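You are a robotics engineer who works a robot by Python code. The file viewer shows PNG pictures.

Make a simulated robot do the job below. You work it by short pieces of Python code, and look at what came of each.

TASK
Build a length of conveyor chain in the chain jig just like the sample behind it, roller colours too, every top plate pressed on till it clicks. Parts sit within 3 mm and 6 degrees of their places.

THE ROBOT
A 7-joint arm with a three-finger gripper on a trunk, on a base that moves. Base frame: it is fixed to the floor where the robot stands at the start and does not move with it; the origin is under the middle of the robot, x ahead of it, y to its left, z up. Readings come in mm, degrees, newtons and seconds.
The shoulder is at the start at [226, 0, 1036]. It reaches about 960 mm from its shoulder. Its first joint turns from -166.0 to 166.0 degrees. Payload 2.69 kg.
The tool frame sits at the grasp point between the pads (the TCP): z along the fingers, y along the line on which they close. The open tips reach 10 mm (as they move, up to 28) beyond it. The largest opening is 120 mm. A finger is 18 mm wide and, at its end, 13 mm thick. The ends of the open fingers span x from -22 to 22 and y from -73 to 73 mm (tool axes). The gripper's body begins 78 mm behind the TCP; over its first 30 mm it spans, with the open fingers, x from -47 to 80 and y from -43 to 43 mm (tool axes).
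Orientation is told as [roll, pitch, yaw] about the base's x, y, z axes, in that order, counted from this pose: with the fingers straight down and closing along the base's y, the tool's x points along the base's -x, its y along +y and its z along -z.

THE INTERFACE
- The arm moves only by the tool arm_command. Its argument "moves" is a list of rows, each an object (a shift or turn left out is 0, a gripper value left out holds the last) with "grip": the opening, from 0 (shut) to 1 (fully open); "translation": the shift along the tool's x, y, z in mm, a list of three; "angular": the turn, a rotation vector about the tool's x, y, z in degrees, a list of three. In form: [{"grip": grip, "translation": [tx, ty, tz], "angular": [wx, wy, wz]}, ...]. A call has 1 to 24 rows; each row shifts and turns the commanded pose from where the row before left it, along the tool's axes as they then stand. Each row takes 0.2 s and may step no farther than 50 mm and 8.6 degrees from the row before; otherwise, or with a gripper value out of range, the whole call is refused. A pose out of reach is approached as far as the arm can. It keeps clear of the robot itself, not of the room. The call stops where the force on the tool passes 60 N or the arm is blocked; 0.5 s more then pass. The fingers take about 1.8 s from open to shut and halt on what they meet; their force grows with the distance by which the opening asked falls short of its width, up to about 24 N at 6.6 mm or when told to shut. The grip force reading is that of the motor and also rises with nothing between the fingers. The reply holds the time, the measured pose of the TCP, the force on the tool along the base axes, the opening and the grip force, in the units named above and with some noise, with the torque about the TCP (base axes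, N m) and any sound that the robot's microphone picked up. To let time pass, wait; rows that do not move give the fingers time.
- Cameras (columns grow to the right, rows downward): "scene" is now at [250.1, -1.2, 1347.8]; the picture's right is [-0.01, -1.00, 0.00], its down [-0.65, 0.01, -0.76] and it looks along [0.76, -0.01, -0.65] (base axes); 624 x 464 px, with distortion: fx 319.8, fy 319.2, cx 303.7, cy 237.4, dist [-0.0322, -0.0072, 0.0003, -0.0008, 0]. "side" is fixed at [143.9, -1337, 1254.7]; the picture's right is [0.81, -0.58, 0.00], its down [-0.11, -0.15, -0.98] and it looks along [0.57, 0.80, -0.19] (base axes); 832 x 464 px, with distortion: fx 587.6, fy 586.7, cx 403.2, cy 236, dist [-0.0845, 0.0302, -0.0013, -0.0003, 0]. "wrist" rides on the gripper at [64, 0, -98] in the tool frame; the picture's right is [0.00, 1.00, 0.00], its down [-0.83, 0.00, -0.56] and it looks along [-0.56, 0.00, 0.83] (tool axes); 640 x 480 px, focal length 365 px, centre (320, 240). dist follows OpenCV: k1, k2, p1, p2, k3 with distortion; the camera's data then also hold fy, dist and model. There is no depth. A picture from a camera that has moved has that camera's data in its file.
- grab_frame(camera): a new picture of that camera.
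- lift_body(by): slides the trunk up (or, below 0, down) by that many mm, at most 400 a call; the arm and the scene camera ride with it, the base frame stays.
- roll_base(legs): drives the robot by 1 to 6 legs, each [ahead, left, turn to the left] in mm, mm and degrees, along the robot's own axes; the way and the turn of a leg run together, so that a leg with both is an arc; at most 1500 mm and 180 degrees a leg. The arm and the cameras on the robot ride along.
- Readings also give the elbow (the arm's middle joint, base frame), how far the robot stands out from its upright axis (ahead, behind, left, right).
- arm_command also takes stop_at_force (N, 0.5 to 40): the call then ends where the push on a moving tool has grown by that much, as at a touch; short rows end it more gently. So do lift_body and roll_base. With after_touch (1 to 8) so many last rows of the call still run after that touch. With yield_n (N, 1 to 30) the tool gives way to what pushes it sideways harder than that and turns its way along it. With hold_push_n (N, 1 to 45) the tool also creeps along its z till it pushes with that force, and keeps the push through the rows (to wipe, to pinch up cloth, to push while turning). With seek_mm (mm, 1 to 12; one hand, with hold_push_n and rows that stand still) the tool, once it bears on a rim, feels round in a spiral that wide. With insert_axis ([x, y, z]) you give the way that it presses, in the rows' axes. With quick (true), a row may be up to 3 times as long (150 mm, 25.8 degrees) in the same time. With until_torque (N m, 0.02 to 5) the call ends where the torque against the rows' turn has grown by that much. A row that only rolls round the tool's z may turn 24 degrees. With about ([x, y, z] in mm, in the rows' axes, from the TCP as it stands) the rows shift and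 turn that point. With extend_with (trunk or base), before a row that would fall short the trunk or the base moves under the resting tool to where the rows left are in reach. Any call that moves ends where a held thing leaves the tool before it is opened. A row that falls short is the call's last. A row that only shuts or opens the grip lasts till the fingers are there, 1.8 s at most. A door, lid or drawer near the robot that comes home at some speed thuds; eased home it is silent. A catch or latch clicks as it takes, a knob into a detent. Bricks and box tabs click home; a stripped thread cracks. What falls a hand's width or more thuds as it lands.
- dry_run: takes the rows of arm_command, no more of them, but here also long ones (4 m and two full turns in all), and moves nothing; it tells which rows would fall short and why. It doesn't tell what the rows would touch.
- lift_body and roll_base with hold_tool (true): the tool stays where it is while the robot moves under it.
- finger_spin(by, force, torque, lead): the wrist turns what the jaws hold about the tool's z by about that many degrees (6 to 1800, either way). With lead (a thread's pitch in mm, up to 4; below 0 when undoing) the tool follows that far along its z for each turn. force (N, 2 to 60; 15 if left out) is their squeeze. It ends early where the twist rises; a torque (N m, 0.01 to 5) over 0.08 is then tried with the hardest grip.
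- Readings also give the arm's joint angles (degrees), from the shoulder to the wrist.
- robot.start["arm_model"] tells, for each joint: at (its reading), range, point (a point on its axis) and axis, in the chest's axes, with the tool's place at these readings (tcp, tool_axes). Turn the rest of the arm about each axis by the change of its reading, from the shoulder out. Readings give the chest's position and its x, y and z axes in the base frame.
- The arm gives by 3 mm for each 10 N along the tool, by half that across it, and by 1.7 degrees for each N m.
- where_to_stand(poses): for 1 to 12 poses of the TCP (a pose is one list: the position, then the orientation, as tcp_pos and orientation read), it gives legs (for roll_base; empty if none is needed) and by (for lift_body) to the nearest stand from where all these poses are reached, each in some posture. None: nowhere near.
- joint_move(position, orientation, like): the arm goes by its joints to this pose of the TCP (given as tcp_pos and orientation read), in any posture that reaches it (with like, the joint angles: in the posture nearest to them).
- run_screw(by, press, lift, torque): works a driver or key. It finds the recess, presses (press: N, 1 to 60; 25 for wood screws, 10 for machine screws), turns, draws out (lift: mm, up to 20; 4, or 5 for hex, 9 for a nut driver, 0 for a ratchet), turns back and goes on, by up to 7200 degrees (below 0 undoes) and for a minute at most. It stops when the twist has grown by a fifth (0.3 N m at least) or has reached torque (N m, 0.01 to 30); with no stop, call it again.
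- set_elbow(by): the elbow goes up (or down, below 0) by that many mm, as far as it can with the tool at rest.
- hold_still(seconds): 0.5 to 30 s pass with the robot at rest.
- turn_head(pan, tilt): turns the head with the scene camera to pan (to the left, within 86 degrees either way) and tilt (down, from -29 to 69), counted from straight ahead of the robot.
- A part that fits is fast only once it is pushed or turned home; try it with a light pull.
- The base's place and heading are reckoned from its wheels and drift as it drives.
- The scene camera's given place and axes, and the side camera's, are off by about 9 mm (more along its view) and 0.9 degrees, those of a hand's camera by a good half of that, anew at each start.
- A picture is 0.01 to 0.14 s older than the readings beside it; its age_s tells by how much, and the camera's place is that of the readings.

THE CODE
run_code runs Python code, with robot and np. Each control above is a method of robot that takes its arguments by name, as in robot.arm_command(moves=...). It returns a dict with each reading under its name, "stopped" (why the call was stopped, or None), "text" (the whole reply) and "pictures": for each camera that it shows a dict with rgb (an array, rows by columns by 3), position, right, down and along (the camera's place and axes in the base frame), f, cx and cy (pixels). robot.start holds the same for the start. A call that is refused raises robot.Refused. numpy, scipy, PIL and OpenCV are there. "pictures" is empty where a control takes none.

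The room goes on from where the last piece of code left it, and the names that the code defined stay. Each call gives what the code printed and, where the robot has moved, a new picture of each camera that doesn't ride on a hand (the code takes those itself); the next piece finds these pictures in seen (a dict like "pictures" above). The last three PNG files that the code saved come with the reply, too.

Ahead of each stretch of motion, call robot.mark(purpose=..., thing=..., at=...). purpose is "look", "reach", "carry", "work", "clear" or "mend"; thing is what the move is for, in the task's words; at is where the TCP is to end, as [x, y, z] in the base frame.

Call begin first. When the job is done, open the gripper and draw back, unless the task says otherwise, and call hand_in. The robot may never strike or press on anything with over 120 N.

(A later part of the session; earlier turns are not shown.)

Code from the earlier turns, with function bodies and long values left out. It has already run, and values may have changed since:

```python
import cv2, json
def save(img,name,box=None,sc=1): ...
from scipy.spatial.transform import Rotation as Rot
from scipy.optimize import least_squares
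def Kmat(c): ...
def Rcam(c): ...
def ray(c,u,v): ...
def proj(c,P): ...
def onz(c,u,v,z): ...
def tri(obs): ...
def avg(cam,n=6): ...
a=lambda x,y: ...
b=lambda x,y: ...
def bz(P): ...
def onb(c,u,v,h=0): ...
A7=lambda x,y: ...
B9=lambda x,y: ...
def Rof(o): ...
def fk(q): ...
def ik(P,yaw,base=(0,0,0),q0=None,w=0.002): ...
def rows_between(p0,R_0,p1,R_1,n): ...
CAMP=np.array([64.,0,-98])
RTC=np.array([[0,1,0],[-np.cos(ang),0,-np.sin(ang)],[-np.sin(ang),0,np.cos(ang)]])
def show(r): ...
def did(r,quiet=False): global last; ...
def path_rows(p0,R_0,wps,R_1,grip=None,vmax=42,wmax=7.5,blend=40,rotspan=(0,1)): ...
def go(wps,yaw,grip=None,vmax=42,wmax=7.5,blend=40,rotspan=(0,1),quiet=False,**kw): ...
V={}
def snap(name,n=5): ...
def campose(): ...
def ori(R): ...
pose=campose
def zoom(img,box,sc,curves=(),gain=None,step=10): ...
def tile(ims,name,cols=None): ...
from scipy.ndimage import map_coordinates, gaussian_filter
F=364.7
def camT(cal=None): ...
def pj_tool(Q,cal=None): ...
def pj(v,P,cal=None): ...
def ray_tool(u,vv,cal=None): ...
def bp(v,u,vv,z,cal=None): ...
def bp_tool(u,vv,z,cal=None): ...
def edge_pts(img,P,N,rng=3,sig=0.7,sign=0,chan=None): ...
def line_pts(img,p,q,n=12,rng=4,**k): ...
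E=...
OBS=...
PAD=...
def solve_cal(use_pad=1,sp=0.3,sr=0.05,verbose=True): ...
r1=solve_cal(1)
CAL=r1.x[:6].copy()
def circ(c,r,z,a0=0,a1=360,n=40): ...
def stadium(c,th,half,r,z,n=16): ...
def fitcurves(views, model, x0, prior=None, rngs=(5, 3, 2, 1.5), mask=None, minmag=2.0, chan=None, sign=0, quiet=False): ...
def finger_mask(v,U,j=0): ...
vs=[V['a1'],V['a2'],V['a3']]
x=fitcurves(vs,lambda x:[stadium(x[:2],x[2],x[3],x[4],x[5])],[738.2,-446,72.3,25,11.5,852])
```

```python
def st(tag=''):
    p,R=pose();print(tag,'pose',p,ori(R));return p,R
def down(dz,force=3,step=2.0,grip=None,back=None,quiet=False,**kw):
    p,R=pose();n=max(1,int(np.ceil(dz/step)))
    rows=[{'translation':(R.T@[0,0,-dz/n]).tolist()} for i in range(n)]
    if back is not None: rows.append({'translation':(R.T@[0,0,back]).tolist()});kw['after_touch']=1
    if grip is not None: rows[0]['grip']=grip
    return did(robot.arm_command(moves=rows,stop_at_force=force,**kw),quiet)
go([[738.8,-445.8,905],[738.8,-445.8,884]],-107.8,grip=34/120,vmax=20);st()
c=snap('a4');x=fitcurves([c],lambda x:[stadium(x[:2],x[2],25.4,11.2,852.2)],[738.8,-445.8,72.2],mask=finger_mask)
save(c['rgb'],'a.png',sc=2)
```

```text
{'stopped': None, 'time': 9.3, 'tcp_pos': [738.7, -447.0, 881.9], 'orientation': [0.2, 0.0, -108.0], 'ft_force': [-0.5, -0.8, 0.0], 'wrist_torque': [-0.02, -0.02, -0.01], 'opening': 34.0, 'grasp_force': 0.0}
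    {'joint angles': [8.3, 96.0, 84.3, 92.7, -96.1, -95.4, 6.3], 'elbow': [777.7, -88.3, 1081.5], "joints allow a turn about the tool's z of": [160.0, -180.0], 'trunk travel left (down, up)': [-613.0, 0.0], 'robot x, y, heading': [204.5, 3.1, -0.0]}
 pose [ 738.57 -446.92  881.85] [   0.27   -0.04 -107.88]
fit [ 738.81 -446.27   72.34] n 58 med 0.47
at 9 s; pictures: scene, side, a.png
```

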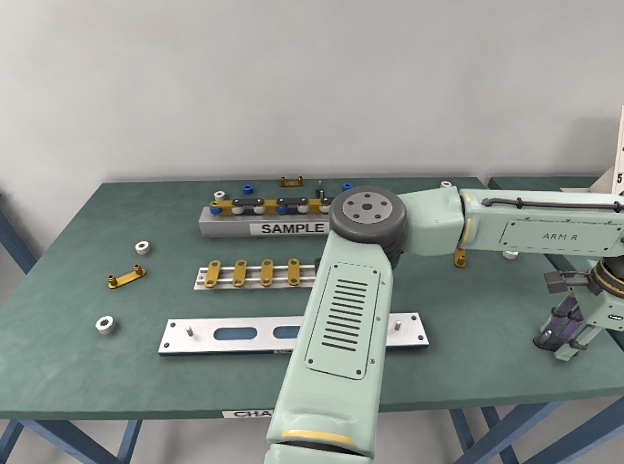

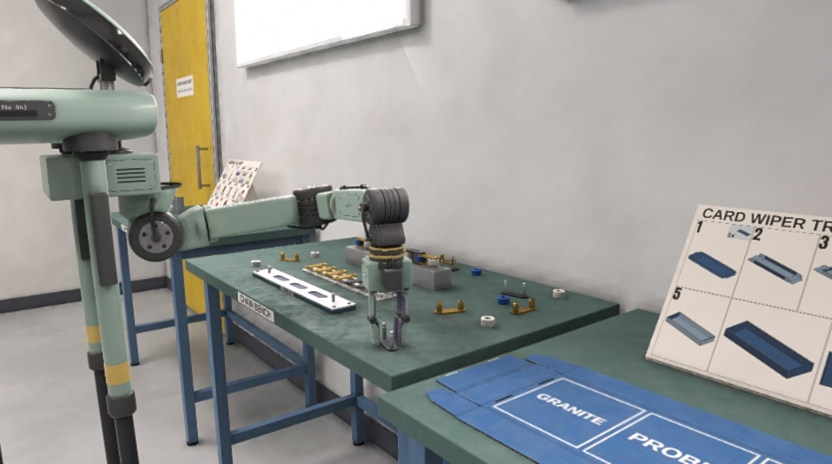

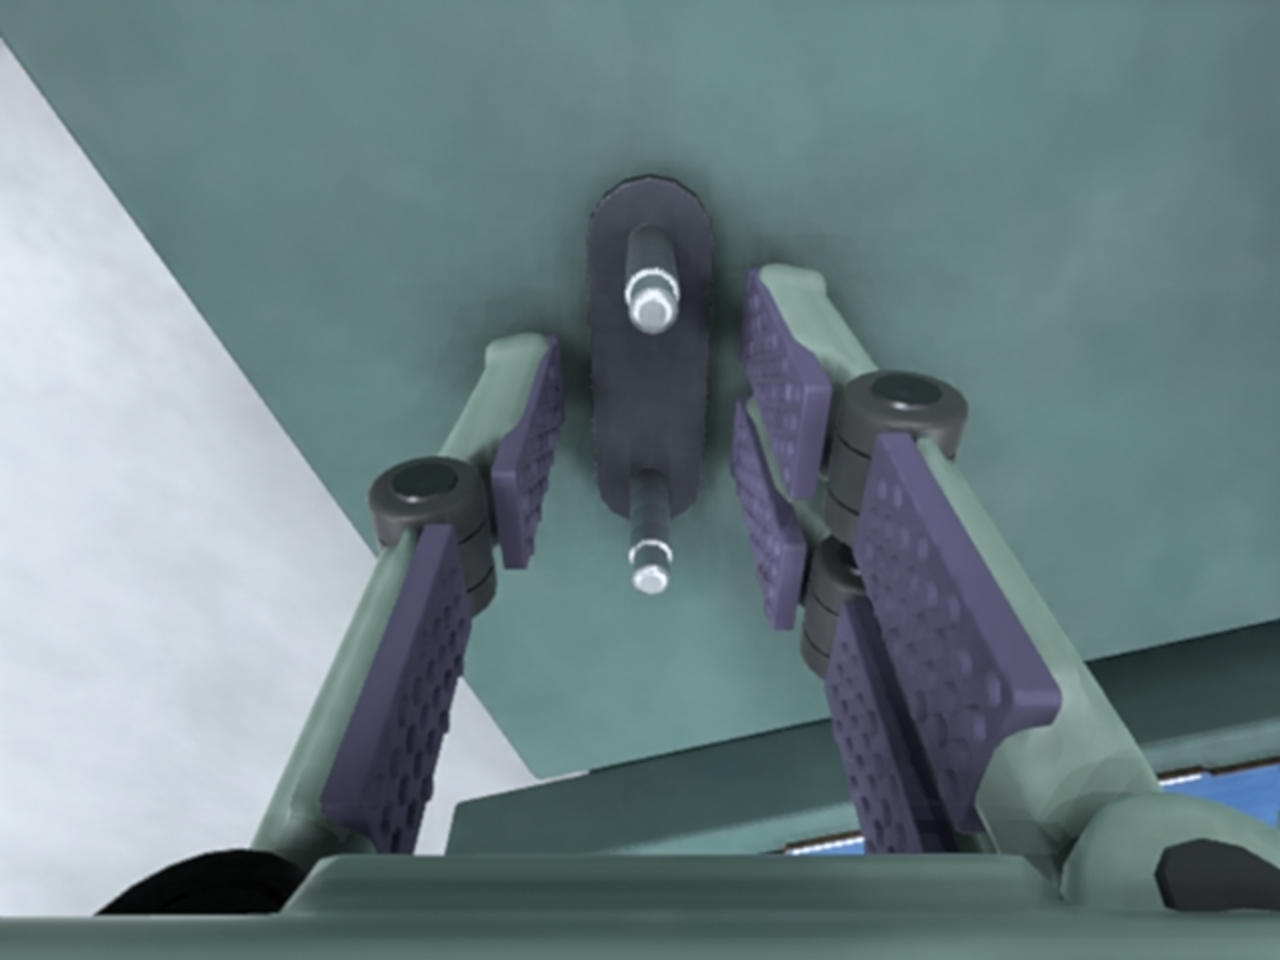

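```python
r=down(10,force=2.5,step=1.0);st();print(r['text'])
```

```text
{'stopped': "stopped in row 5: the force on the tool changed by as much as was asked; the commanded pose now lies on the row's line, as far along as the tool got", 'time': 10.8, 'tcp_pos': [738.4, -447.7, 879.2], 'orientation': [0.2, 0.0, -108.0], 'ft_force': [-0.3, -1.0, -0.2], 'wrist_torque': [-0.01, -0.01, 0.01], 'opening': 34.0, 'grasp_force': 0.1}
    {'joint angles': [8.3, 95.7, 84.4, 92.8, -95.8, -95.3, 6.2], 'elbow': [777.0, -86.4, 1078.2], "joints allow a turn about the tool's z of": [160.0, -180.0], 'trunk travel left (down, up)': [-616.0, -3.0], 'robot x, y, heading': [204.5, 3.1, -0.0], 'stopped in row 5': "the force on the tool changed by as much as was asked; the commanded pose now lies on the row's line, as far along as the tool got"}
 pose [ 739.19 -445.87  879.63] [   0.26   -0.03 -107.94]
time: 10.8
tcp_pos: [738.4, -447.7, 879.2]
orientation: [0.2, 0.0, -108.0]
ft_force: [-0.3, -1.0, -0.2]
wrist_torque: [-0.01, -0.01, 0.01]
opening: 34.0
grasp_force: 0.1
joint angles: [8.3, 95.7, 84.4, 92.8, -95.8, -95.3, 6.2]
elbow: [777.0, -86.4, 1078.2]
joints allow a turn about the tool's z of: [160.0, -180.0]
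trunk travel left (down, up): [-616.0, -3.0]
robot x, y, heading: [204.5, 3.1, -0.0]
stands out: [634.0, 306.0, 306.0, 494.0]
chest position: [329.4, -0.6, 1038.7]
chest axes: [[1.0, -0.005, 0.0], [0.005, 1.0, 0.0], [0.0, 0.0, 1.0]]
head pan, tilt: [-0.7, 40.9]
stopped in row 5: the force on the tool changed by as much as was asked; the commanded pose now lies on the row's line, as far along as the tool got
at 11 s; pictures: scene, side
```

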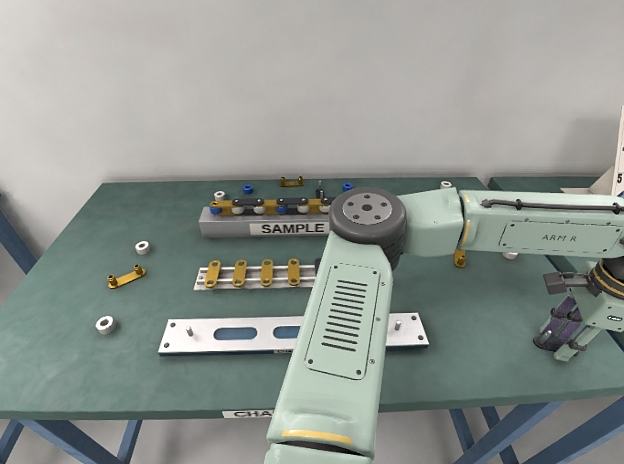

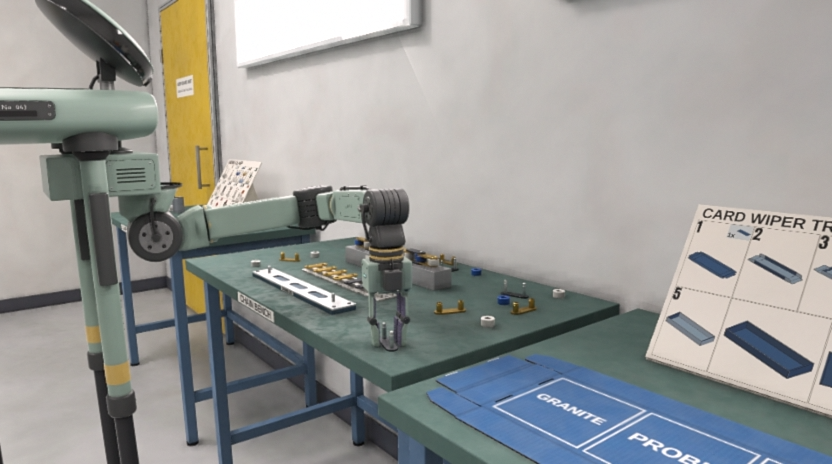

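```python
c=snap('a5');x=fitcurves([c],lambda x:[stadium(x[:2],x[2],25.4,11.2,852.2)],[738.8,-445.8,72.2],mask=finger_mask)
x=fitcurves([c],lambda x:[stadium(x[:2],x[2],25.4,11.2,x[3])],[738.8,-445.8,72.2,852.2],mask=finger_mask)
def grip(g,quiet=False): return did(robot.arm_command(moves=[{'grip':float(g)}]),quiet)
grip(0.0);st()
c=snap('a6');save(c['rgb'],'a.png',sc=2)
```

```text
fit [ 739.47 -445.11   72.02] n 58 med 0.55
fit [ 739.46 -445.48   72.24  850.6 ] n 63 med 0.32
{'stopped': None, 'time': 12.7, 'tcp_pos': [738.4, -447.7, 879.4], 'orientation': [0.1, 0.0, -108.0], 'ft_force': [-0.4, -0.2, 3.0], 'wrist_torque': [-0.01, 0.02, -0.02], 'opening': 0.0, 'grasp_force': 18.1}
    {'mean force': [-0.12, -0.07, 0.4], 'joint angles': [8.3, 95.6, 84.3, 92.7, -95.8, -95.3, 6.3], 'elbow': [777.0, -86.4, 1078.2], "joints allow a turn about the tool's z of": [160.0, -180.0], 'trunk travel left (down, up)': [-616.0, -3.0], 'robot x, y, heading': [204.4, 3.1, -0.0]}
 pose [ 739.23 -445.91  879.87] [   0.24   -0.06 -107.96]
at 13 s; pictures: scene, side, a.png
```

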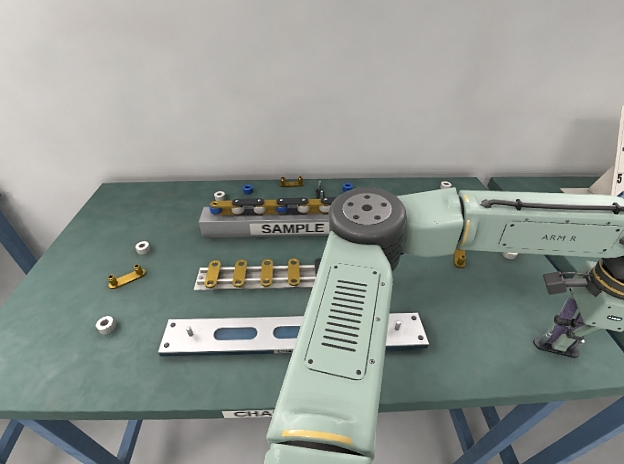

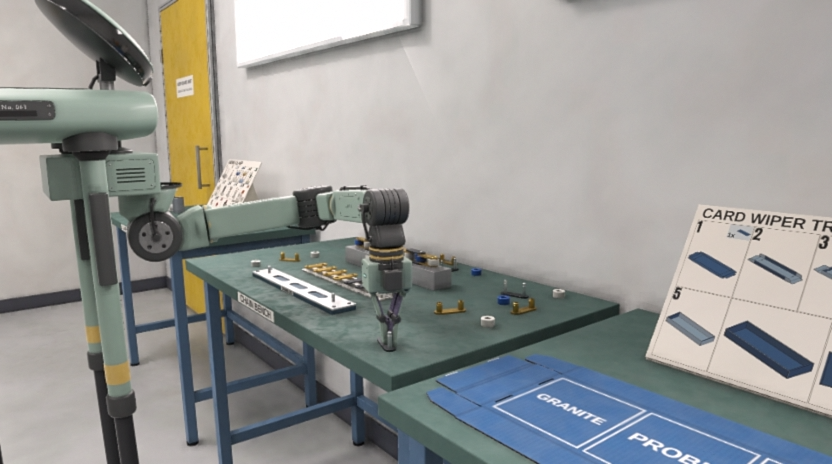

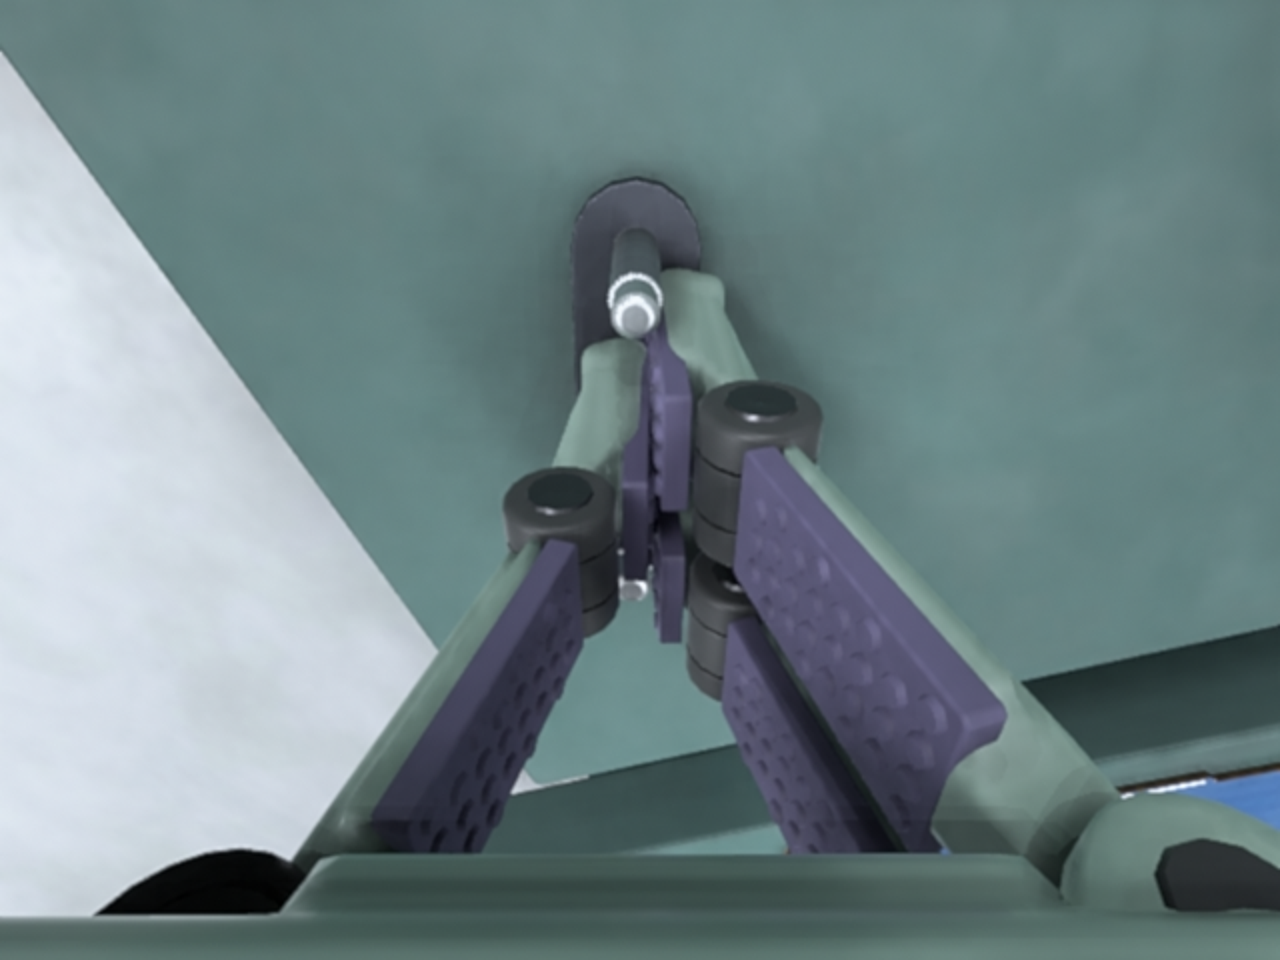

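```python
robot.mark(purpose='mend',thing='first pin plate: grip again lower',at=[737,-445,877])
did(robot.arm_command(moves=[{'translation':[0,0,-2],'grip':34/120},{'grip':34/120},{'grip':34/120}]));st()
c=snap('a7');x=fitcurves([c],lambda x:[stadium(x[:2],x[2],25.4,11.2,x[3])],[737.5,-445,72.2,851],mask=finger_mask)
print('in tool',c['Rt'].T@(np.r_[x[:2],x[3]]-c['pt']))
tile([zoom(c['rgb'],(220,70,440,320),4,[pj(c,stadium(x[:2],x[2],25.4,11.2,x[3]))])],'a.png')
D=avg('side');tile([zoom(D['rgb'],(360,300,420,360),12)],'b.png')
```

```text
{'stopped': None, 'time': 13.5, 'tcp_pos': [738.2, -446.2, 882.4], 'orientation': [0.1, -0.1, -108.0], 'ft_force': [0.6, 0.2, 5.6], 'wrist_torque': [0.05, 0.07, 0.02], 'opening': 34.1, 'grasp_force': 0.0}
    {'mean force': [0.94, -0.34, 4.87], 'joint angles': [8.3, 95.8, 84.1, 92.5, -96.0, -95.5, 6.4], 'elbow': [777.0, -91.4, 1076.8], "joints allow a turn about the tool's z of": [160.0, -180.0], 'trunk travel left (down, up)': [-616.0, -3.0], 'robot x, y, heading': [204.5, 3.1, -0.0]}
 pose [ 739.   -446.98  881.62] [  -0.     -0.2  -107.74]
fit [ 738.83 -445.05   72.6   850.87] n 18 med 0.19
in tool [ 1.9  -0.75 30.74]
at 13 s; pictures: scene, side, a.png, b.png
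```

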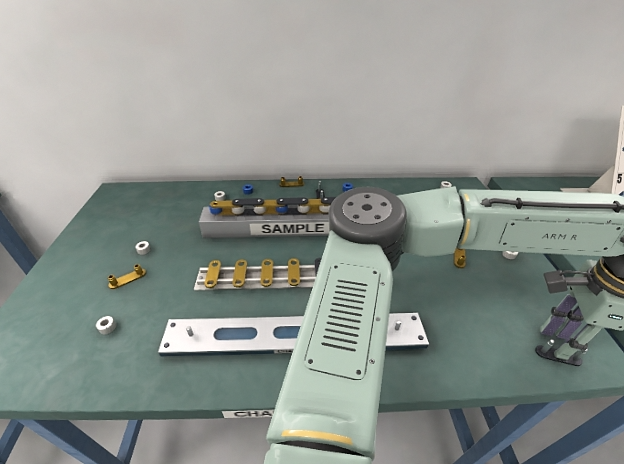

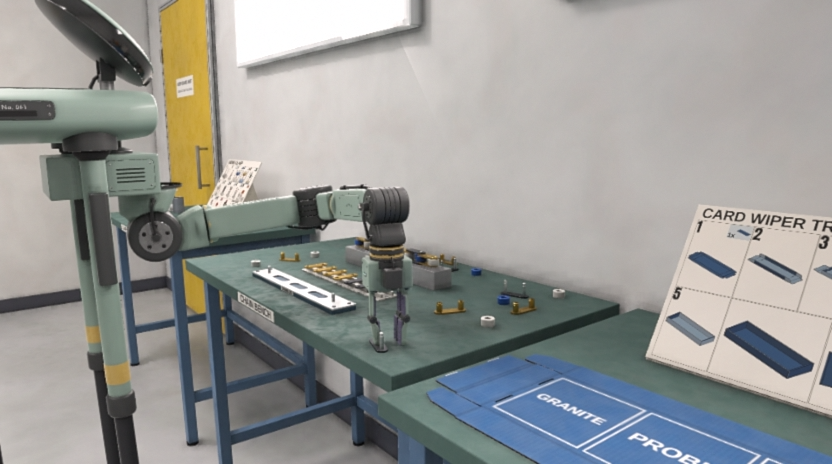

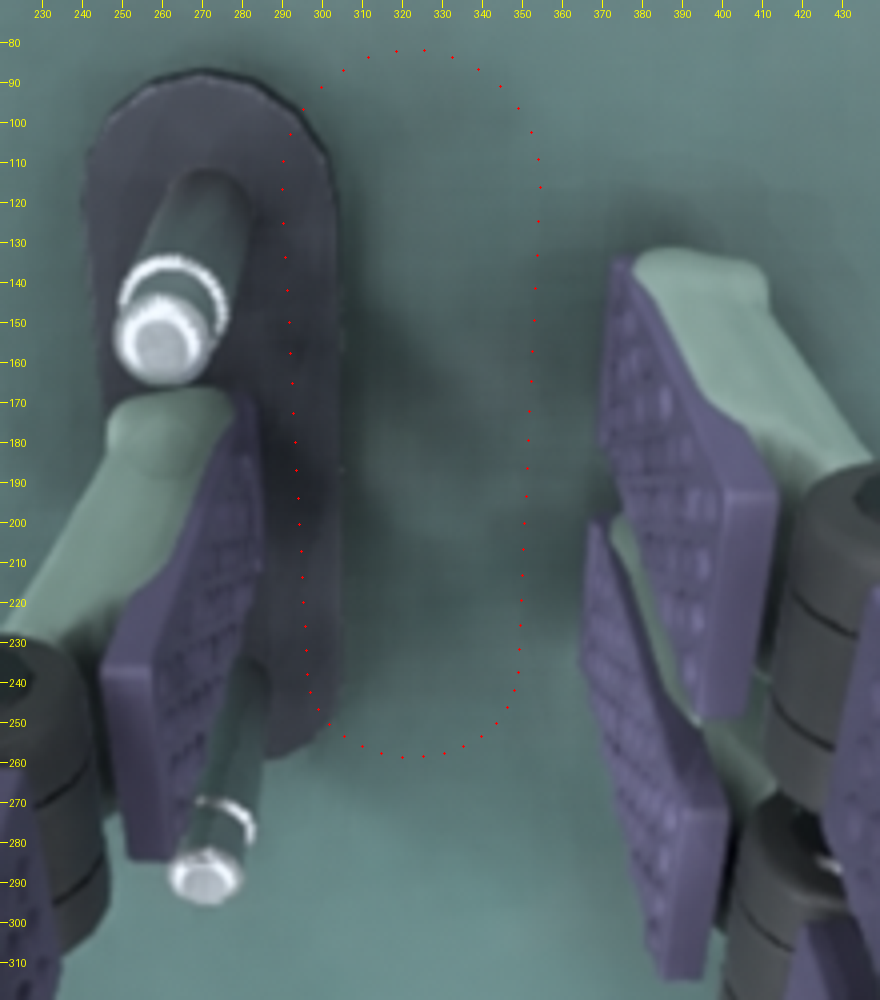

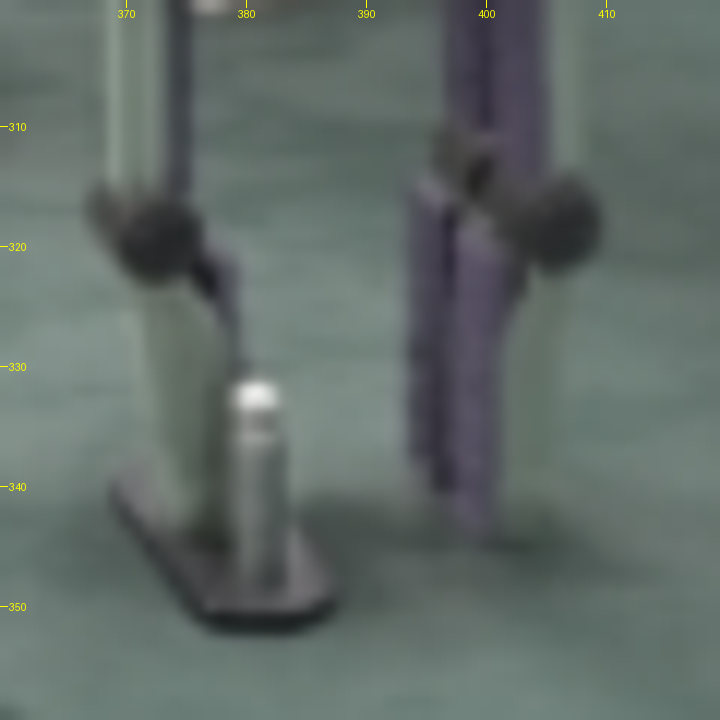

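```python
c=V['a7'];p1=bp(c,259.5,156,883.3);p2=bp(c,271,290,883.3);print(p1,p2,np.linalg.norm(p1-p2));m=(p1+p2)/2;th=np.degrees(np.arctan2(*(p1-p2)[1::-1]));print(m,th)
def tx(yaw): return Rof([0,0,yaw])[:,0]
yaw=th-90;T=np.r_[m[:2],0]-6.5*tx(yaw);print(T,yaw)
robot.mark(purpose='mend',thing='first pin plate: take it by its pins',at=[T[0],T[1],887])
p,R=pose()
go([[p[0],p[1],930],[T[0],T[1],930]],yaw,grip=76/120,blend=10,rotspan=(0.42,1),wmax=8);st()
c=snap('a8');save(c['rgb'],'a.png',sc=2)
```

```text
[ 729.2  -416.99  883.3 ] [ 713.55 -463.9   883.3 ] 49.450845924170686
[ 721.38 -440.44  883.3 ] 71.54630708283143
[ 727.54 -442.5     0.  ] -18.453692917168567
{'stopped': None, 'time': 19.4, 'tcp_pos': [726.6, -441.2, 929.4], 'orientation': [0.2, -0.3, -18.7], 'ft_force': [0.3, 1.2, -1.2], 'wrist_torque': [-0.04, 0.01, -0.03], 'opening': 76.5, 'grasp_force': 0.0}
    {'joint angles': [7.9, 103.4, 84.2, 93.1, -103.4, -95.1, -83.7], 'elbow': [770.5, -89.7, 1125.9], "joints allow a turn about the tool's z of": [250.0, -90.0], 'trunk travel left (down, up)': [-616.0, -3.0], 'robot x, y, heading': [204.5, 3.1, -0.0]}
 pose [ 727.42 -441.44  929.22] [  0.24  -0.37 -18.51]
at 19 s; pictures: scene, side, a.png
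```

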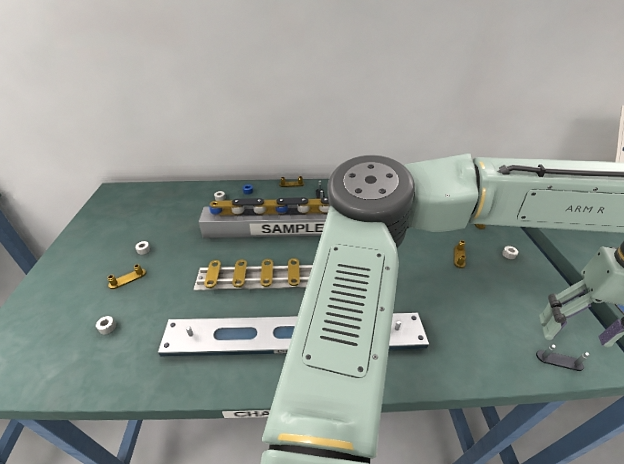

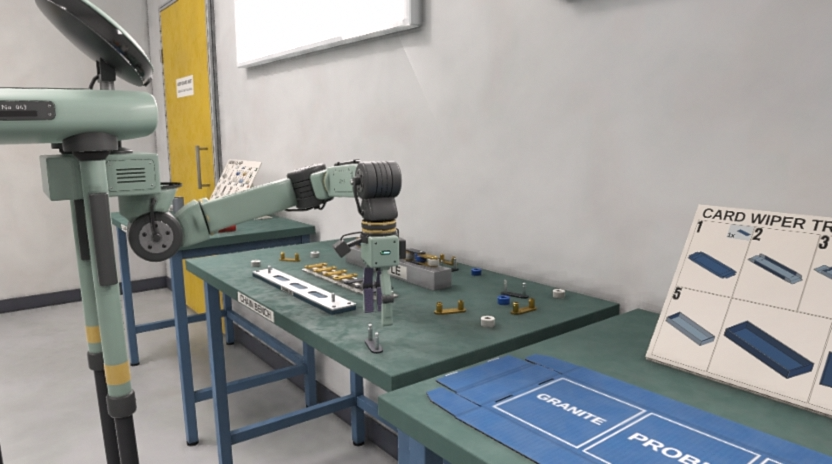

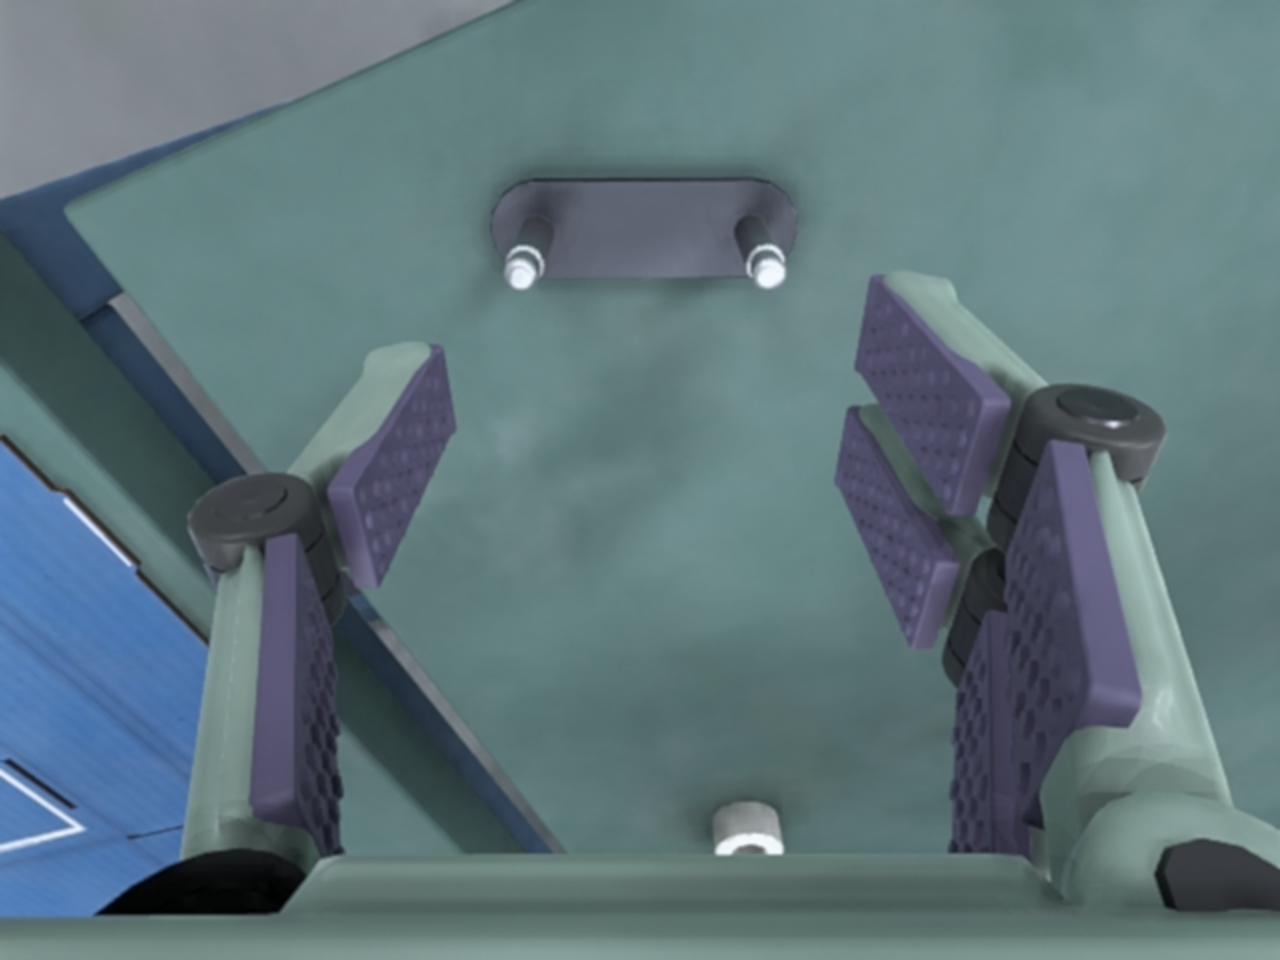

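```python
c=V['a8']
tile([zoom(c['rgb'],(240,80,320,160),7),zoom(c['rgb'],(340,80,420,160),7),zoom(V['a4']['rgb'],(290,110,360,180),7),zoom(V['a4']['rgb'],(290,235,360,305),7)],'a.png',2)
tile([zoom(c['rgb'],(0,85,100,305),4),zoom(c['rgb'],(0,370,80,430),5),zoom(V['a4']['rgb'],(215,370,305,430),5)],'b.png')
x=fitcurves([c],lambda x:[stadium(x[:2],x[2],x[3],x[4],851)],[721.4,-440.4,71.5,25.4,11.2],mask=finger_mask)
```

```text
fit [ 718.58 -440.57   70.56   26.35    9.28] n 36 med 0.54
at 19 s; pictures: a.png, b.png
```

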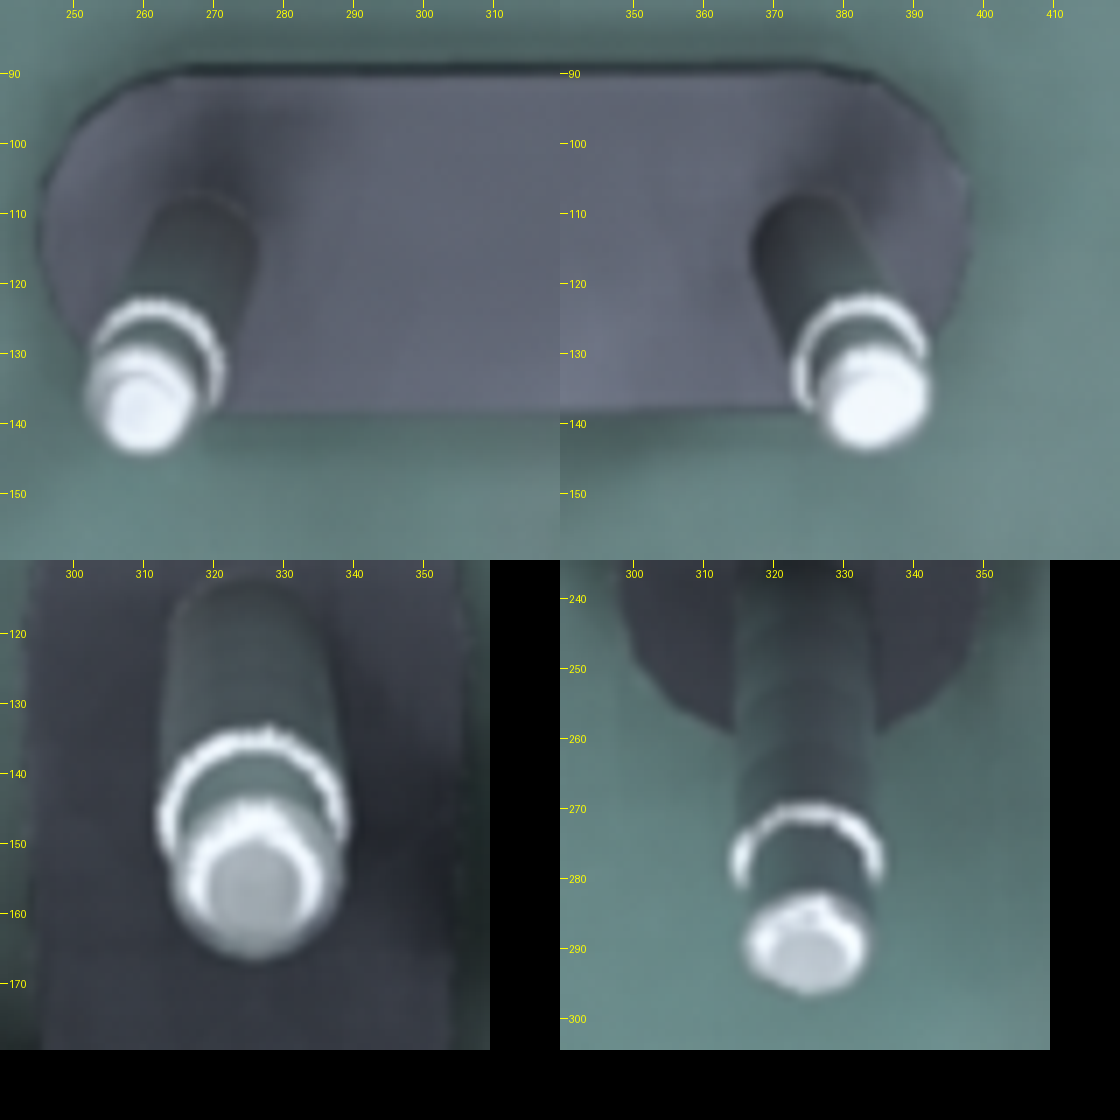

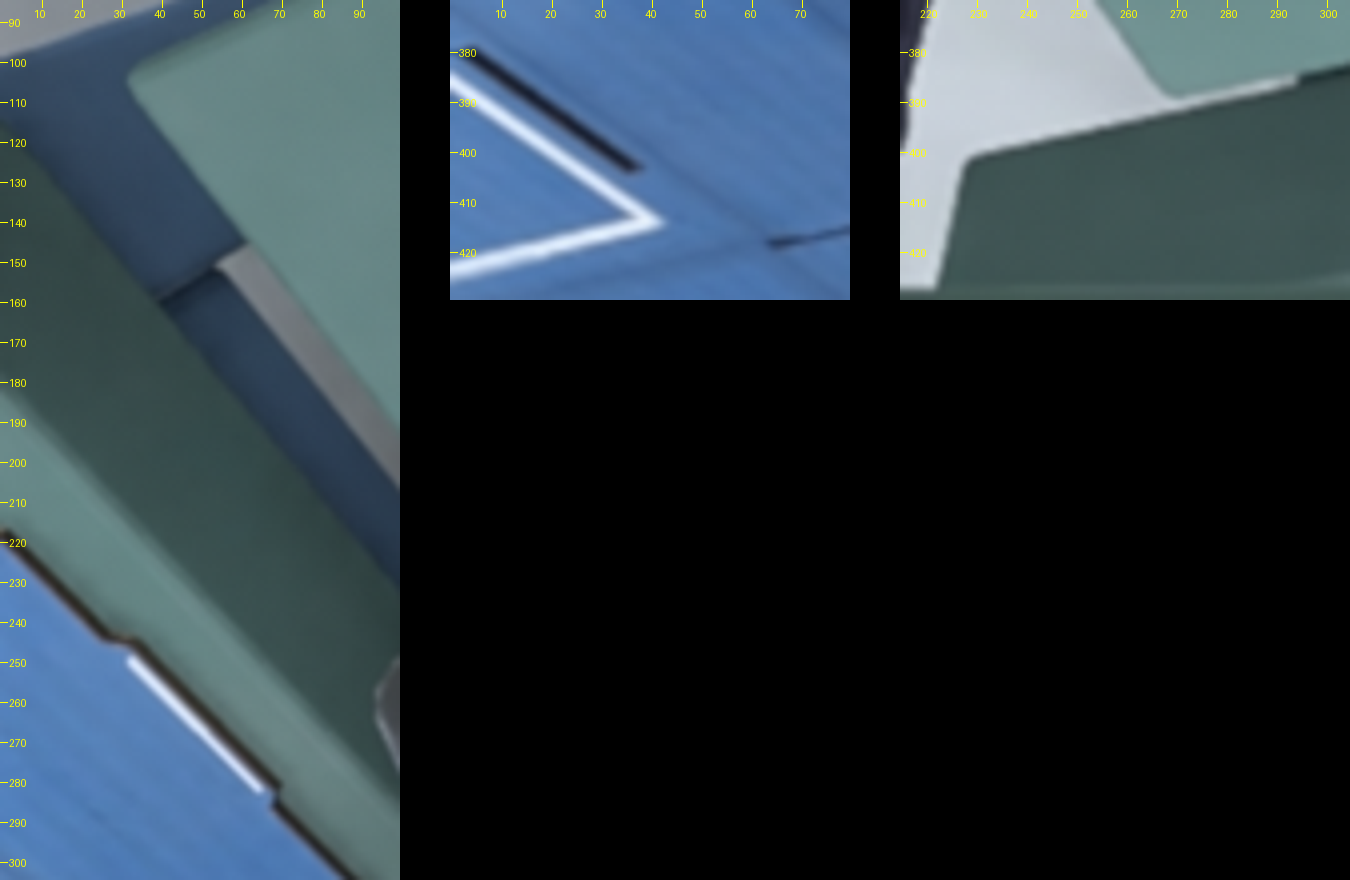

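```python
OBS['pinnear']['a4']=(325.7,156.7);OBS['pinfar']['a4']=(325,291.3)
OBS['corner']={'a3':(268.8,336.7),'a4':(268.3,389.8),'a8':(31.3,104)}
OBS['nbbot']['a4']=(227.7,401);OBS['cardw2']['a8']=(48.5,265.7)
OBS['pn2']={'a7':(259.5,156),'a8':(383.6,137.5)};OBS['pf2']={'a7':(271,290.5),'a8':(259.6,138.3)}
r1=solve_cal(1,0.6,0.08);CAL=r1.x[:6].copy()
c=V['a8'];p1=bp(c,383.6,137.5,882);p2=bp(c,259.6,138.3,882);print(p1,p2,np.linalg.norm(p1-p2));m=(p1+p2)/2;th=np.degrees(np.arctan2(*(p1-p2)[1::-1]));print(m,th)
x=fitcurves([c],lambda x:[stadium(x[:2],x[2],x[3],x[4],850.5)],[m[0],m[1],th,25.4,11.2],rngs=(3,2,1.5))
tile([zoom(c['rgb'],(230,70,420,160),6,[pj(c,stadium(x[:2],x[2],x[3],x[4],850.5))])],'a.png')
```

```text
cal [-21.89   4.06  12.22   2.98  -0.87   2.28] sd [0.65 0.18 2.95 0.1  0.12 0.13] tip [ -2.61 -31.85  -0.36  -0.35] [15.49 17.28  8.45] edge [650.77   0.03 839.11] cost 9210.86998657881 183
[[-10.89  -3.46  -8.93   0.65   1.24  -0.75]
 [ -9.76  -6.53  -7.92   0.22   0.14  -0.73]
 [  1.21  -5.05  -3.32  -0.68   0.2   -0.4 ]
 [  1.85   0.26  12.58   0.33   0.22   0.15]
 [  2.84   6.17   5.92  -0.13   0.06   0.17]
 [ 14.75   8.59   1.66  -0.53  -0.86   1.2 ]]
{'pinfar': array([ 719.89, -495.64,  872.78]), 'pinnear': array([ 737.81, -447.99,  868.31]), 'roller': array([ 907.3 , -497.64,  869.58]), 'nbtop': array([ 591.62, -626.59,  846.82]), 'nbbot': array([ 589.76, -627.83,  818.04]), 'card1': array([ 686.83, -657.18,  834.84]), 'card2': array([ 858.43, -658.49,  828.24]), 'cardw': array([ 690.06, -759.14,  852.82]), 'cardw1': array([ 723.97, -657.48,  832.7 ]), 'cardw2': array([ 775.77, -602.08,  877.45]), 'corner': array([ 698.61, -510.43,  909.04]), 'pn2': array([ 739.33, -417.53,  918.99]), 'pf2': array([ 728.14, -447.89,  916.32])}
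[ 737.42 -424.73  882.  ] [ 722.   -468.25  882.  ] 46.16860626476591
[ 729.71 -446.49  882.  ] 70.49267739623538
fit [ 729.8  -447.14   70.61   24.54   10.78] n 51 med 0.22
at 19 s; pictures: a.png
```

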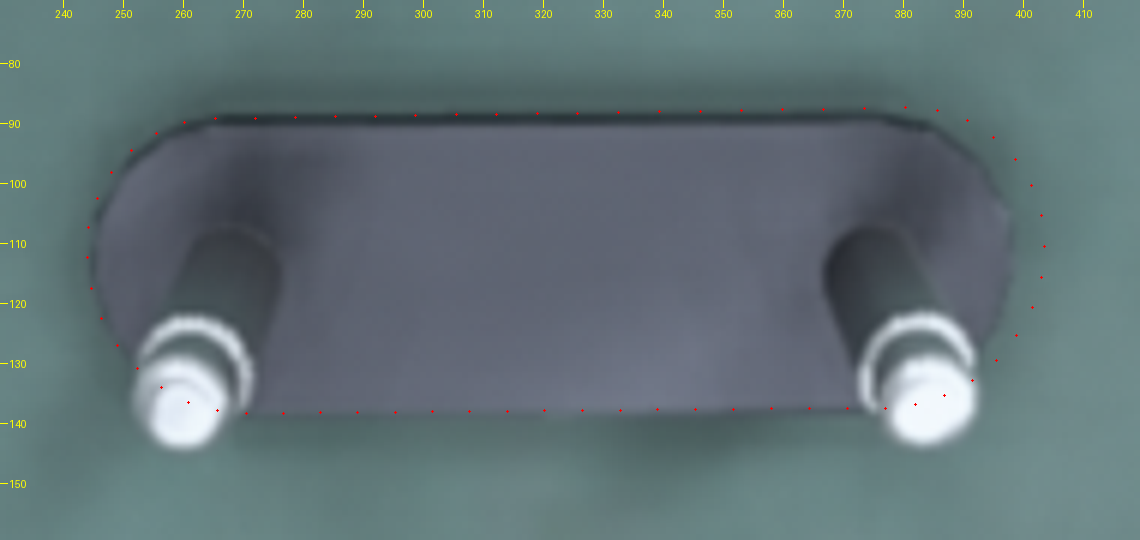

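```python
CAL=np.array([-1.13,-1.89,-0.2,-0.11,-0.4,0.06])
print(pj(V['a8'],[[745.07,-623.87,852.71],[842.67,-625.09,849.31]]))
del OBS['cardw2']['a8']
OBS['cardw1']['a8']=(48.5,265.7)
r1=solve_cal(1,0.6,0.08)
```

```text
[[ 46.25 266.17]
 [140.63 359.16]]
cal [-0.45 -2.08 -0.19 -0.17 -0.6   0.05] sd [0.8  0.28 2.97 0.11 0.12 0.14] tip [ 29.1  -16.14  -0.03  -0.01] [24.   25.73 12.85] edge [661.16  -0.02 846.89] cost 93.68369134941527 183
[[ 0.15 -0.28  0.09 -0.01  0.04  0.03]
 [ 0.18 -0.51  0.03 -0.01 -0.03  0.02]
 [ 0.43 -0.25 -0.04 -0.   -0.05  0.01]
 [ 0.5   0.06  0.7  -0.04  0.03  0.  ]
 [-2.09  3.06 -1.07  0.01 -0.01 -0.02]
 [ 0.82 -2.09  0.29 -0.   -0.02 -0.06]]
{'pinfar': array([ 731.41, -470.3 ,  883.94]), 'pinnear': array([ 746.7 , -422.45,  883.97]), 'roller': array([ 966.01, -475.38,  866.06]), 'nbtop': array([ 606.47, -615.61,  847.64]), 'nbbot': array([ 605.56, -617.61,  814.4 ]), 'card1': array([ 709.06, -628.6 ,  851.38]), 'card2': array([ 879.3 , -624.96,  851.53]), 'cardw': array([ 718.37, -754.86,  851.58]), 'cardw1': array([ 745.64, -623.94,  853.75]), 'cardw2': array([ 843.02, -625.14,  850.71]), 'corner': array([ 666.22, -566.17,  849.92]), 'pn2': array([ 725.22, -415.69,  875.58]), 'pf2': array([ 708.55, -465.48,  876.31])}
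at 19 s; pictures: none, as the robot has not moved
```

```python
del OBS['pn2'],OBS['pf2']
r1=solve_cal(1,0.6,0.08);CAL=r1.x[:6].copy()
c=V['a8'];p1=bp(c,383.6,137.5,883);p2=bp(c,259.6,138.3,883);print(p1,p2,np.linalg.norm(p1-p2));m=(p1+p2)/2;th=np.degrees(np.arctan2(*(p1-p2)[1::-1]));print(m,th)
x=fitcurves([c],lambda x:[stadium(x[:2],x[2],x[3],x[4],851.5)],[m[0],m[1],th,25.2,11.2],rngs=(3,2,1.5))
tile([zoom(c['rgb'],(230,70,420,160),6,[pj(c,stadium(x[:2],x[2],x[3],x[4],851.5))])],'a.png')
print('in tool',c['Rt'].T@(np.r_[x[:2],851.5]-c['pt']))
```

```text
cal [-0.43 -1.91 -0.23 -0.08 -0.38  0.03] sd [0.82 0.28 2.97 0.11 0.12 0.14] tip [ 30.37 -15.47  -0.02  -0.01] [24.2  25.9  12.91] edge [660.54  -0.02 845.88] cost 24.46199406104855 169
[[ 0.03  0.    0.01  0.02  0.02  0.01]
 [-0.03 -0.41 -0.18 -0.01 -0.03  0.01]
 [ 0.08  0.04 -0.33  0.01 -0.01 -0.  ]
 [ 0.08  0.61  0.21 -0.03  0.02 -0.02]
 [-0.16 -0.24  0.28 -0.02  0.   -0.  ]]
{'pinfar': array([ 731.  , -469.94,  882.5 ]), 'pinnear': array([ 746.33, -421.92,  882.34]), 'roller': array([ 970.34, -476.25,  861.08]), 'nbtop': array([ 605.47, -615.89,  845.73]), 'nbbot': array([ 604.39, -617.94,  812.06]), 'card1': array([ 708.55, -628.87,  849.25]), 'card2': array([ 879.89, -625.64,  848.78]), 'cardw': array([ 718.01, -756.14,  848.9 ]), 'cardw1': array([ 745.29, -624.67,  851.19]), 'cardw2': array([ 843.42, -625.83,  847.83]), 'corner': array([ 664.79, -566.95,  847.05])}
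[ 720.65 -413.83  883.  ] [ 705.03 -461.14  883.  ] 49.826334520807045
[ 712.84 -437.48  883.  ] 71.72281318740616
fit [ 712.72 -437.11   71.8    25.58   11.01] n 56 med 0.17
in tool [15.81 -0.88 77.61]
at 19 s; pictures: a.png
```

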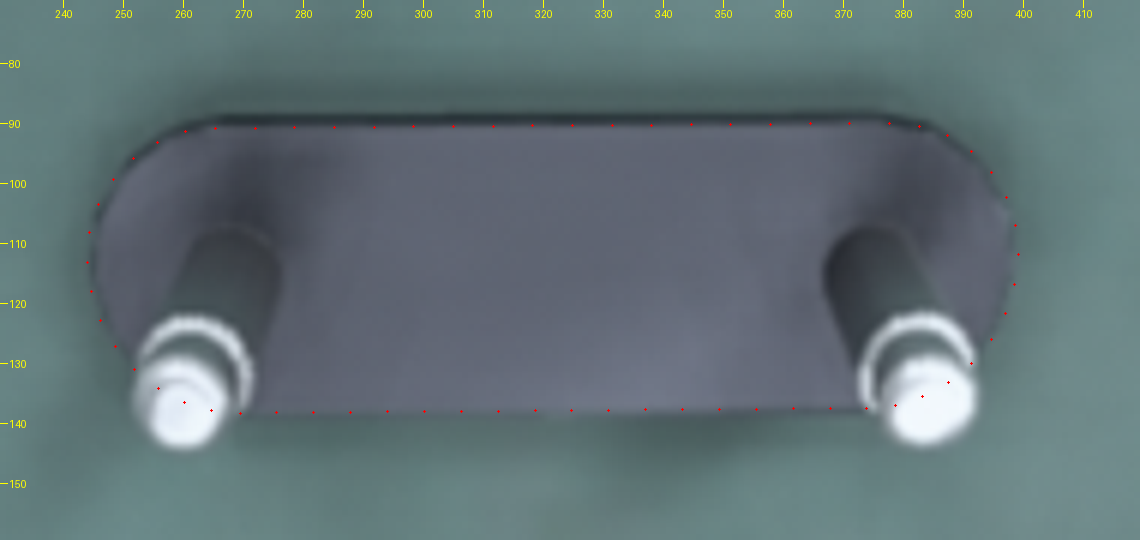

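```python
yaw=71.8-90;T=np.array([712.8,-437.3,0])-6.5*tx(yaw)
go([[T[0],T[1],915],[T[0],T[1],887]],yaw,grip=70/120,vmax=20,blend=12);st()
c=snap('a9')
x=fitcurves([c],lambda x:[stadium(x[:2],x[2],25.4,11.1,x[3])],[712.8,-437.3,71.8,851.3],mask=finger_mask)
print('in tool',c['Rt'].T@(np.r_[x[:2],x[3]]-c['pt']),x[2]-90-ori(c['Rt'])[2])
tile([zoom(c['rgb'],(170,100,480,340),4,[pj(c,stadium(x[:2],x[2],25.4,11.1,x[3]))])],'a.png')
```

```text
{'stopped': None, 'time': 20.6, 'tcp_pos': [718.4, -441.2, 885.6], 'orientation': [0.0, 0.1, -18.3], 'ft_force': [0.3, 0.5, -0.3], 'wrist_torque': [0.02, -0.02, 0.0], 'opening': 70.2, 'grasp_force': 0.0}
    {'joint angles': [7.4, 100.4, 87.4, 96.2, -100.8, -91.5, -86.0], 'elbow': [772.4, -83.3, 1103.6], "joints allow a turn about the tool's z of": [250.0, -90.0], 'trunk travel left (down, up)': [-616.0, -3.0], 'robot x, y, heading': [204.5, 3.1, -0.0]}
 pose [ 718.75 -440.13  885.3 ] [  0.07   0.09 -18.02]
fit [ 712.56 -437.79   72.04  848.64] n 59 med 0.56
in tool [ 6.55  0.26 36.67] 0.05547395658244625
at 21 s; pictures: scene, side, a.png
```

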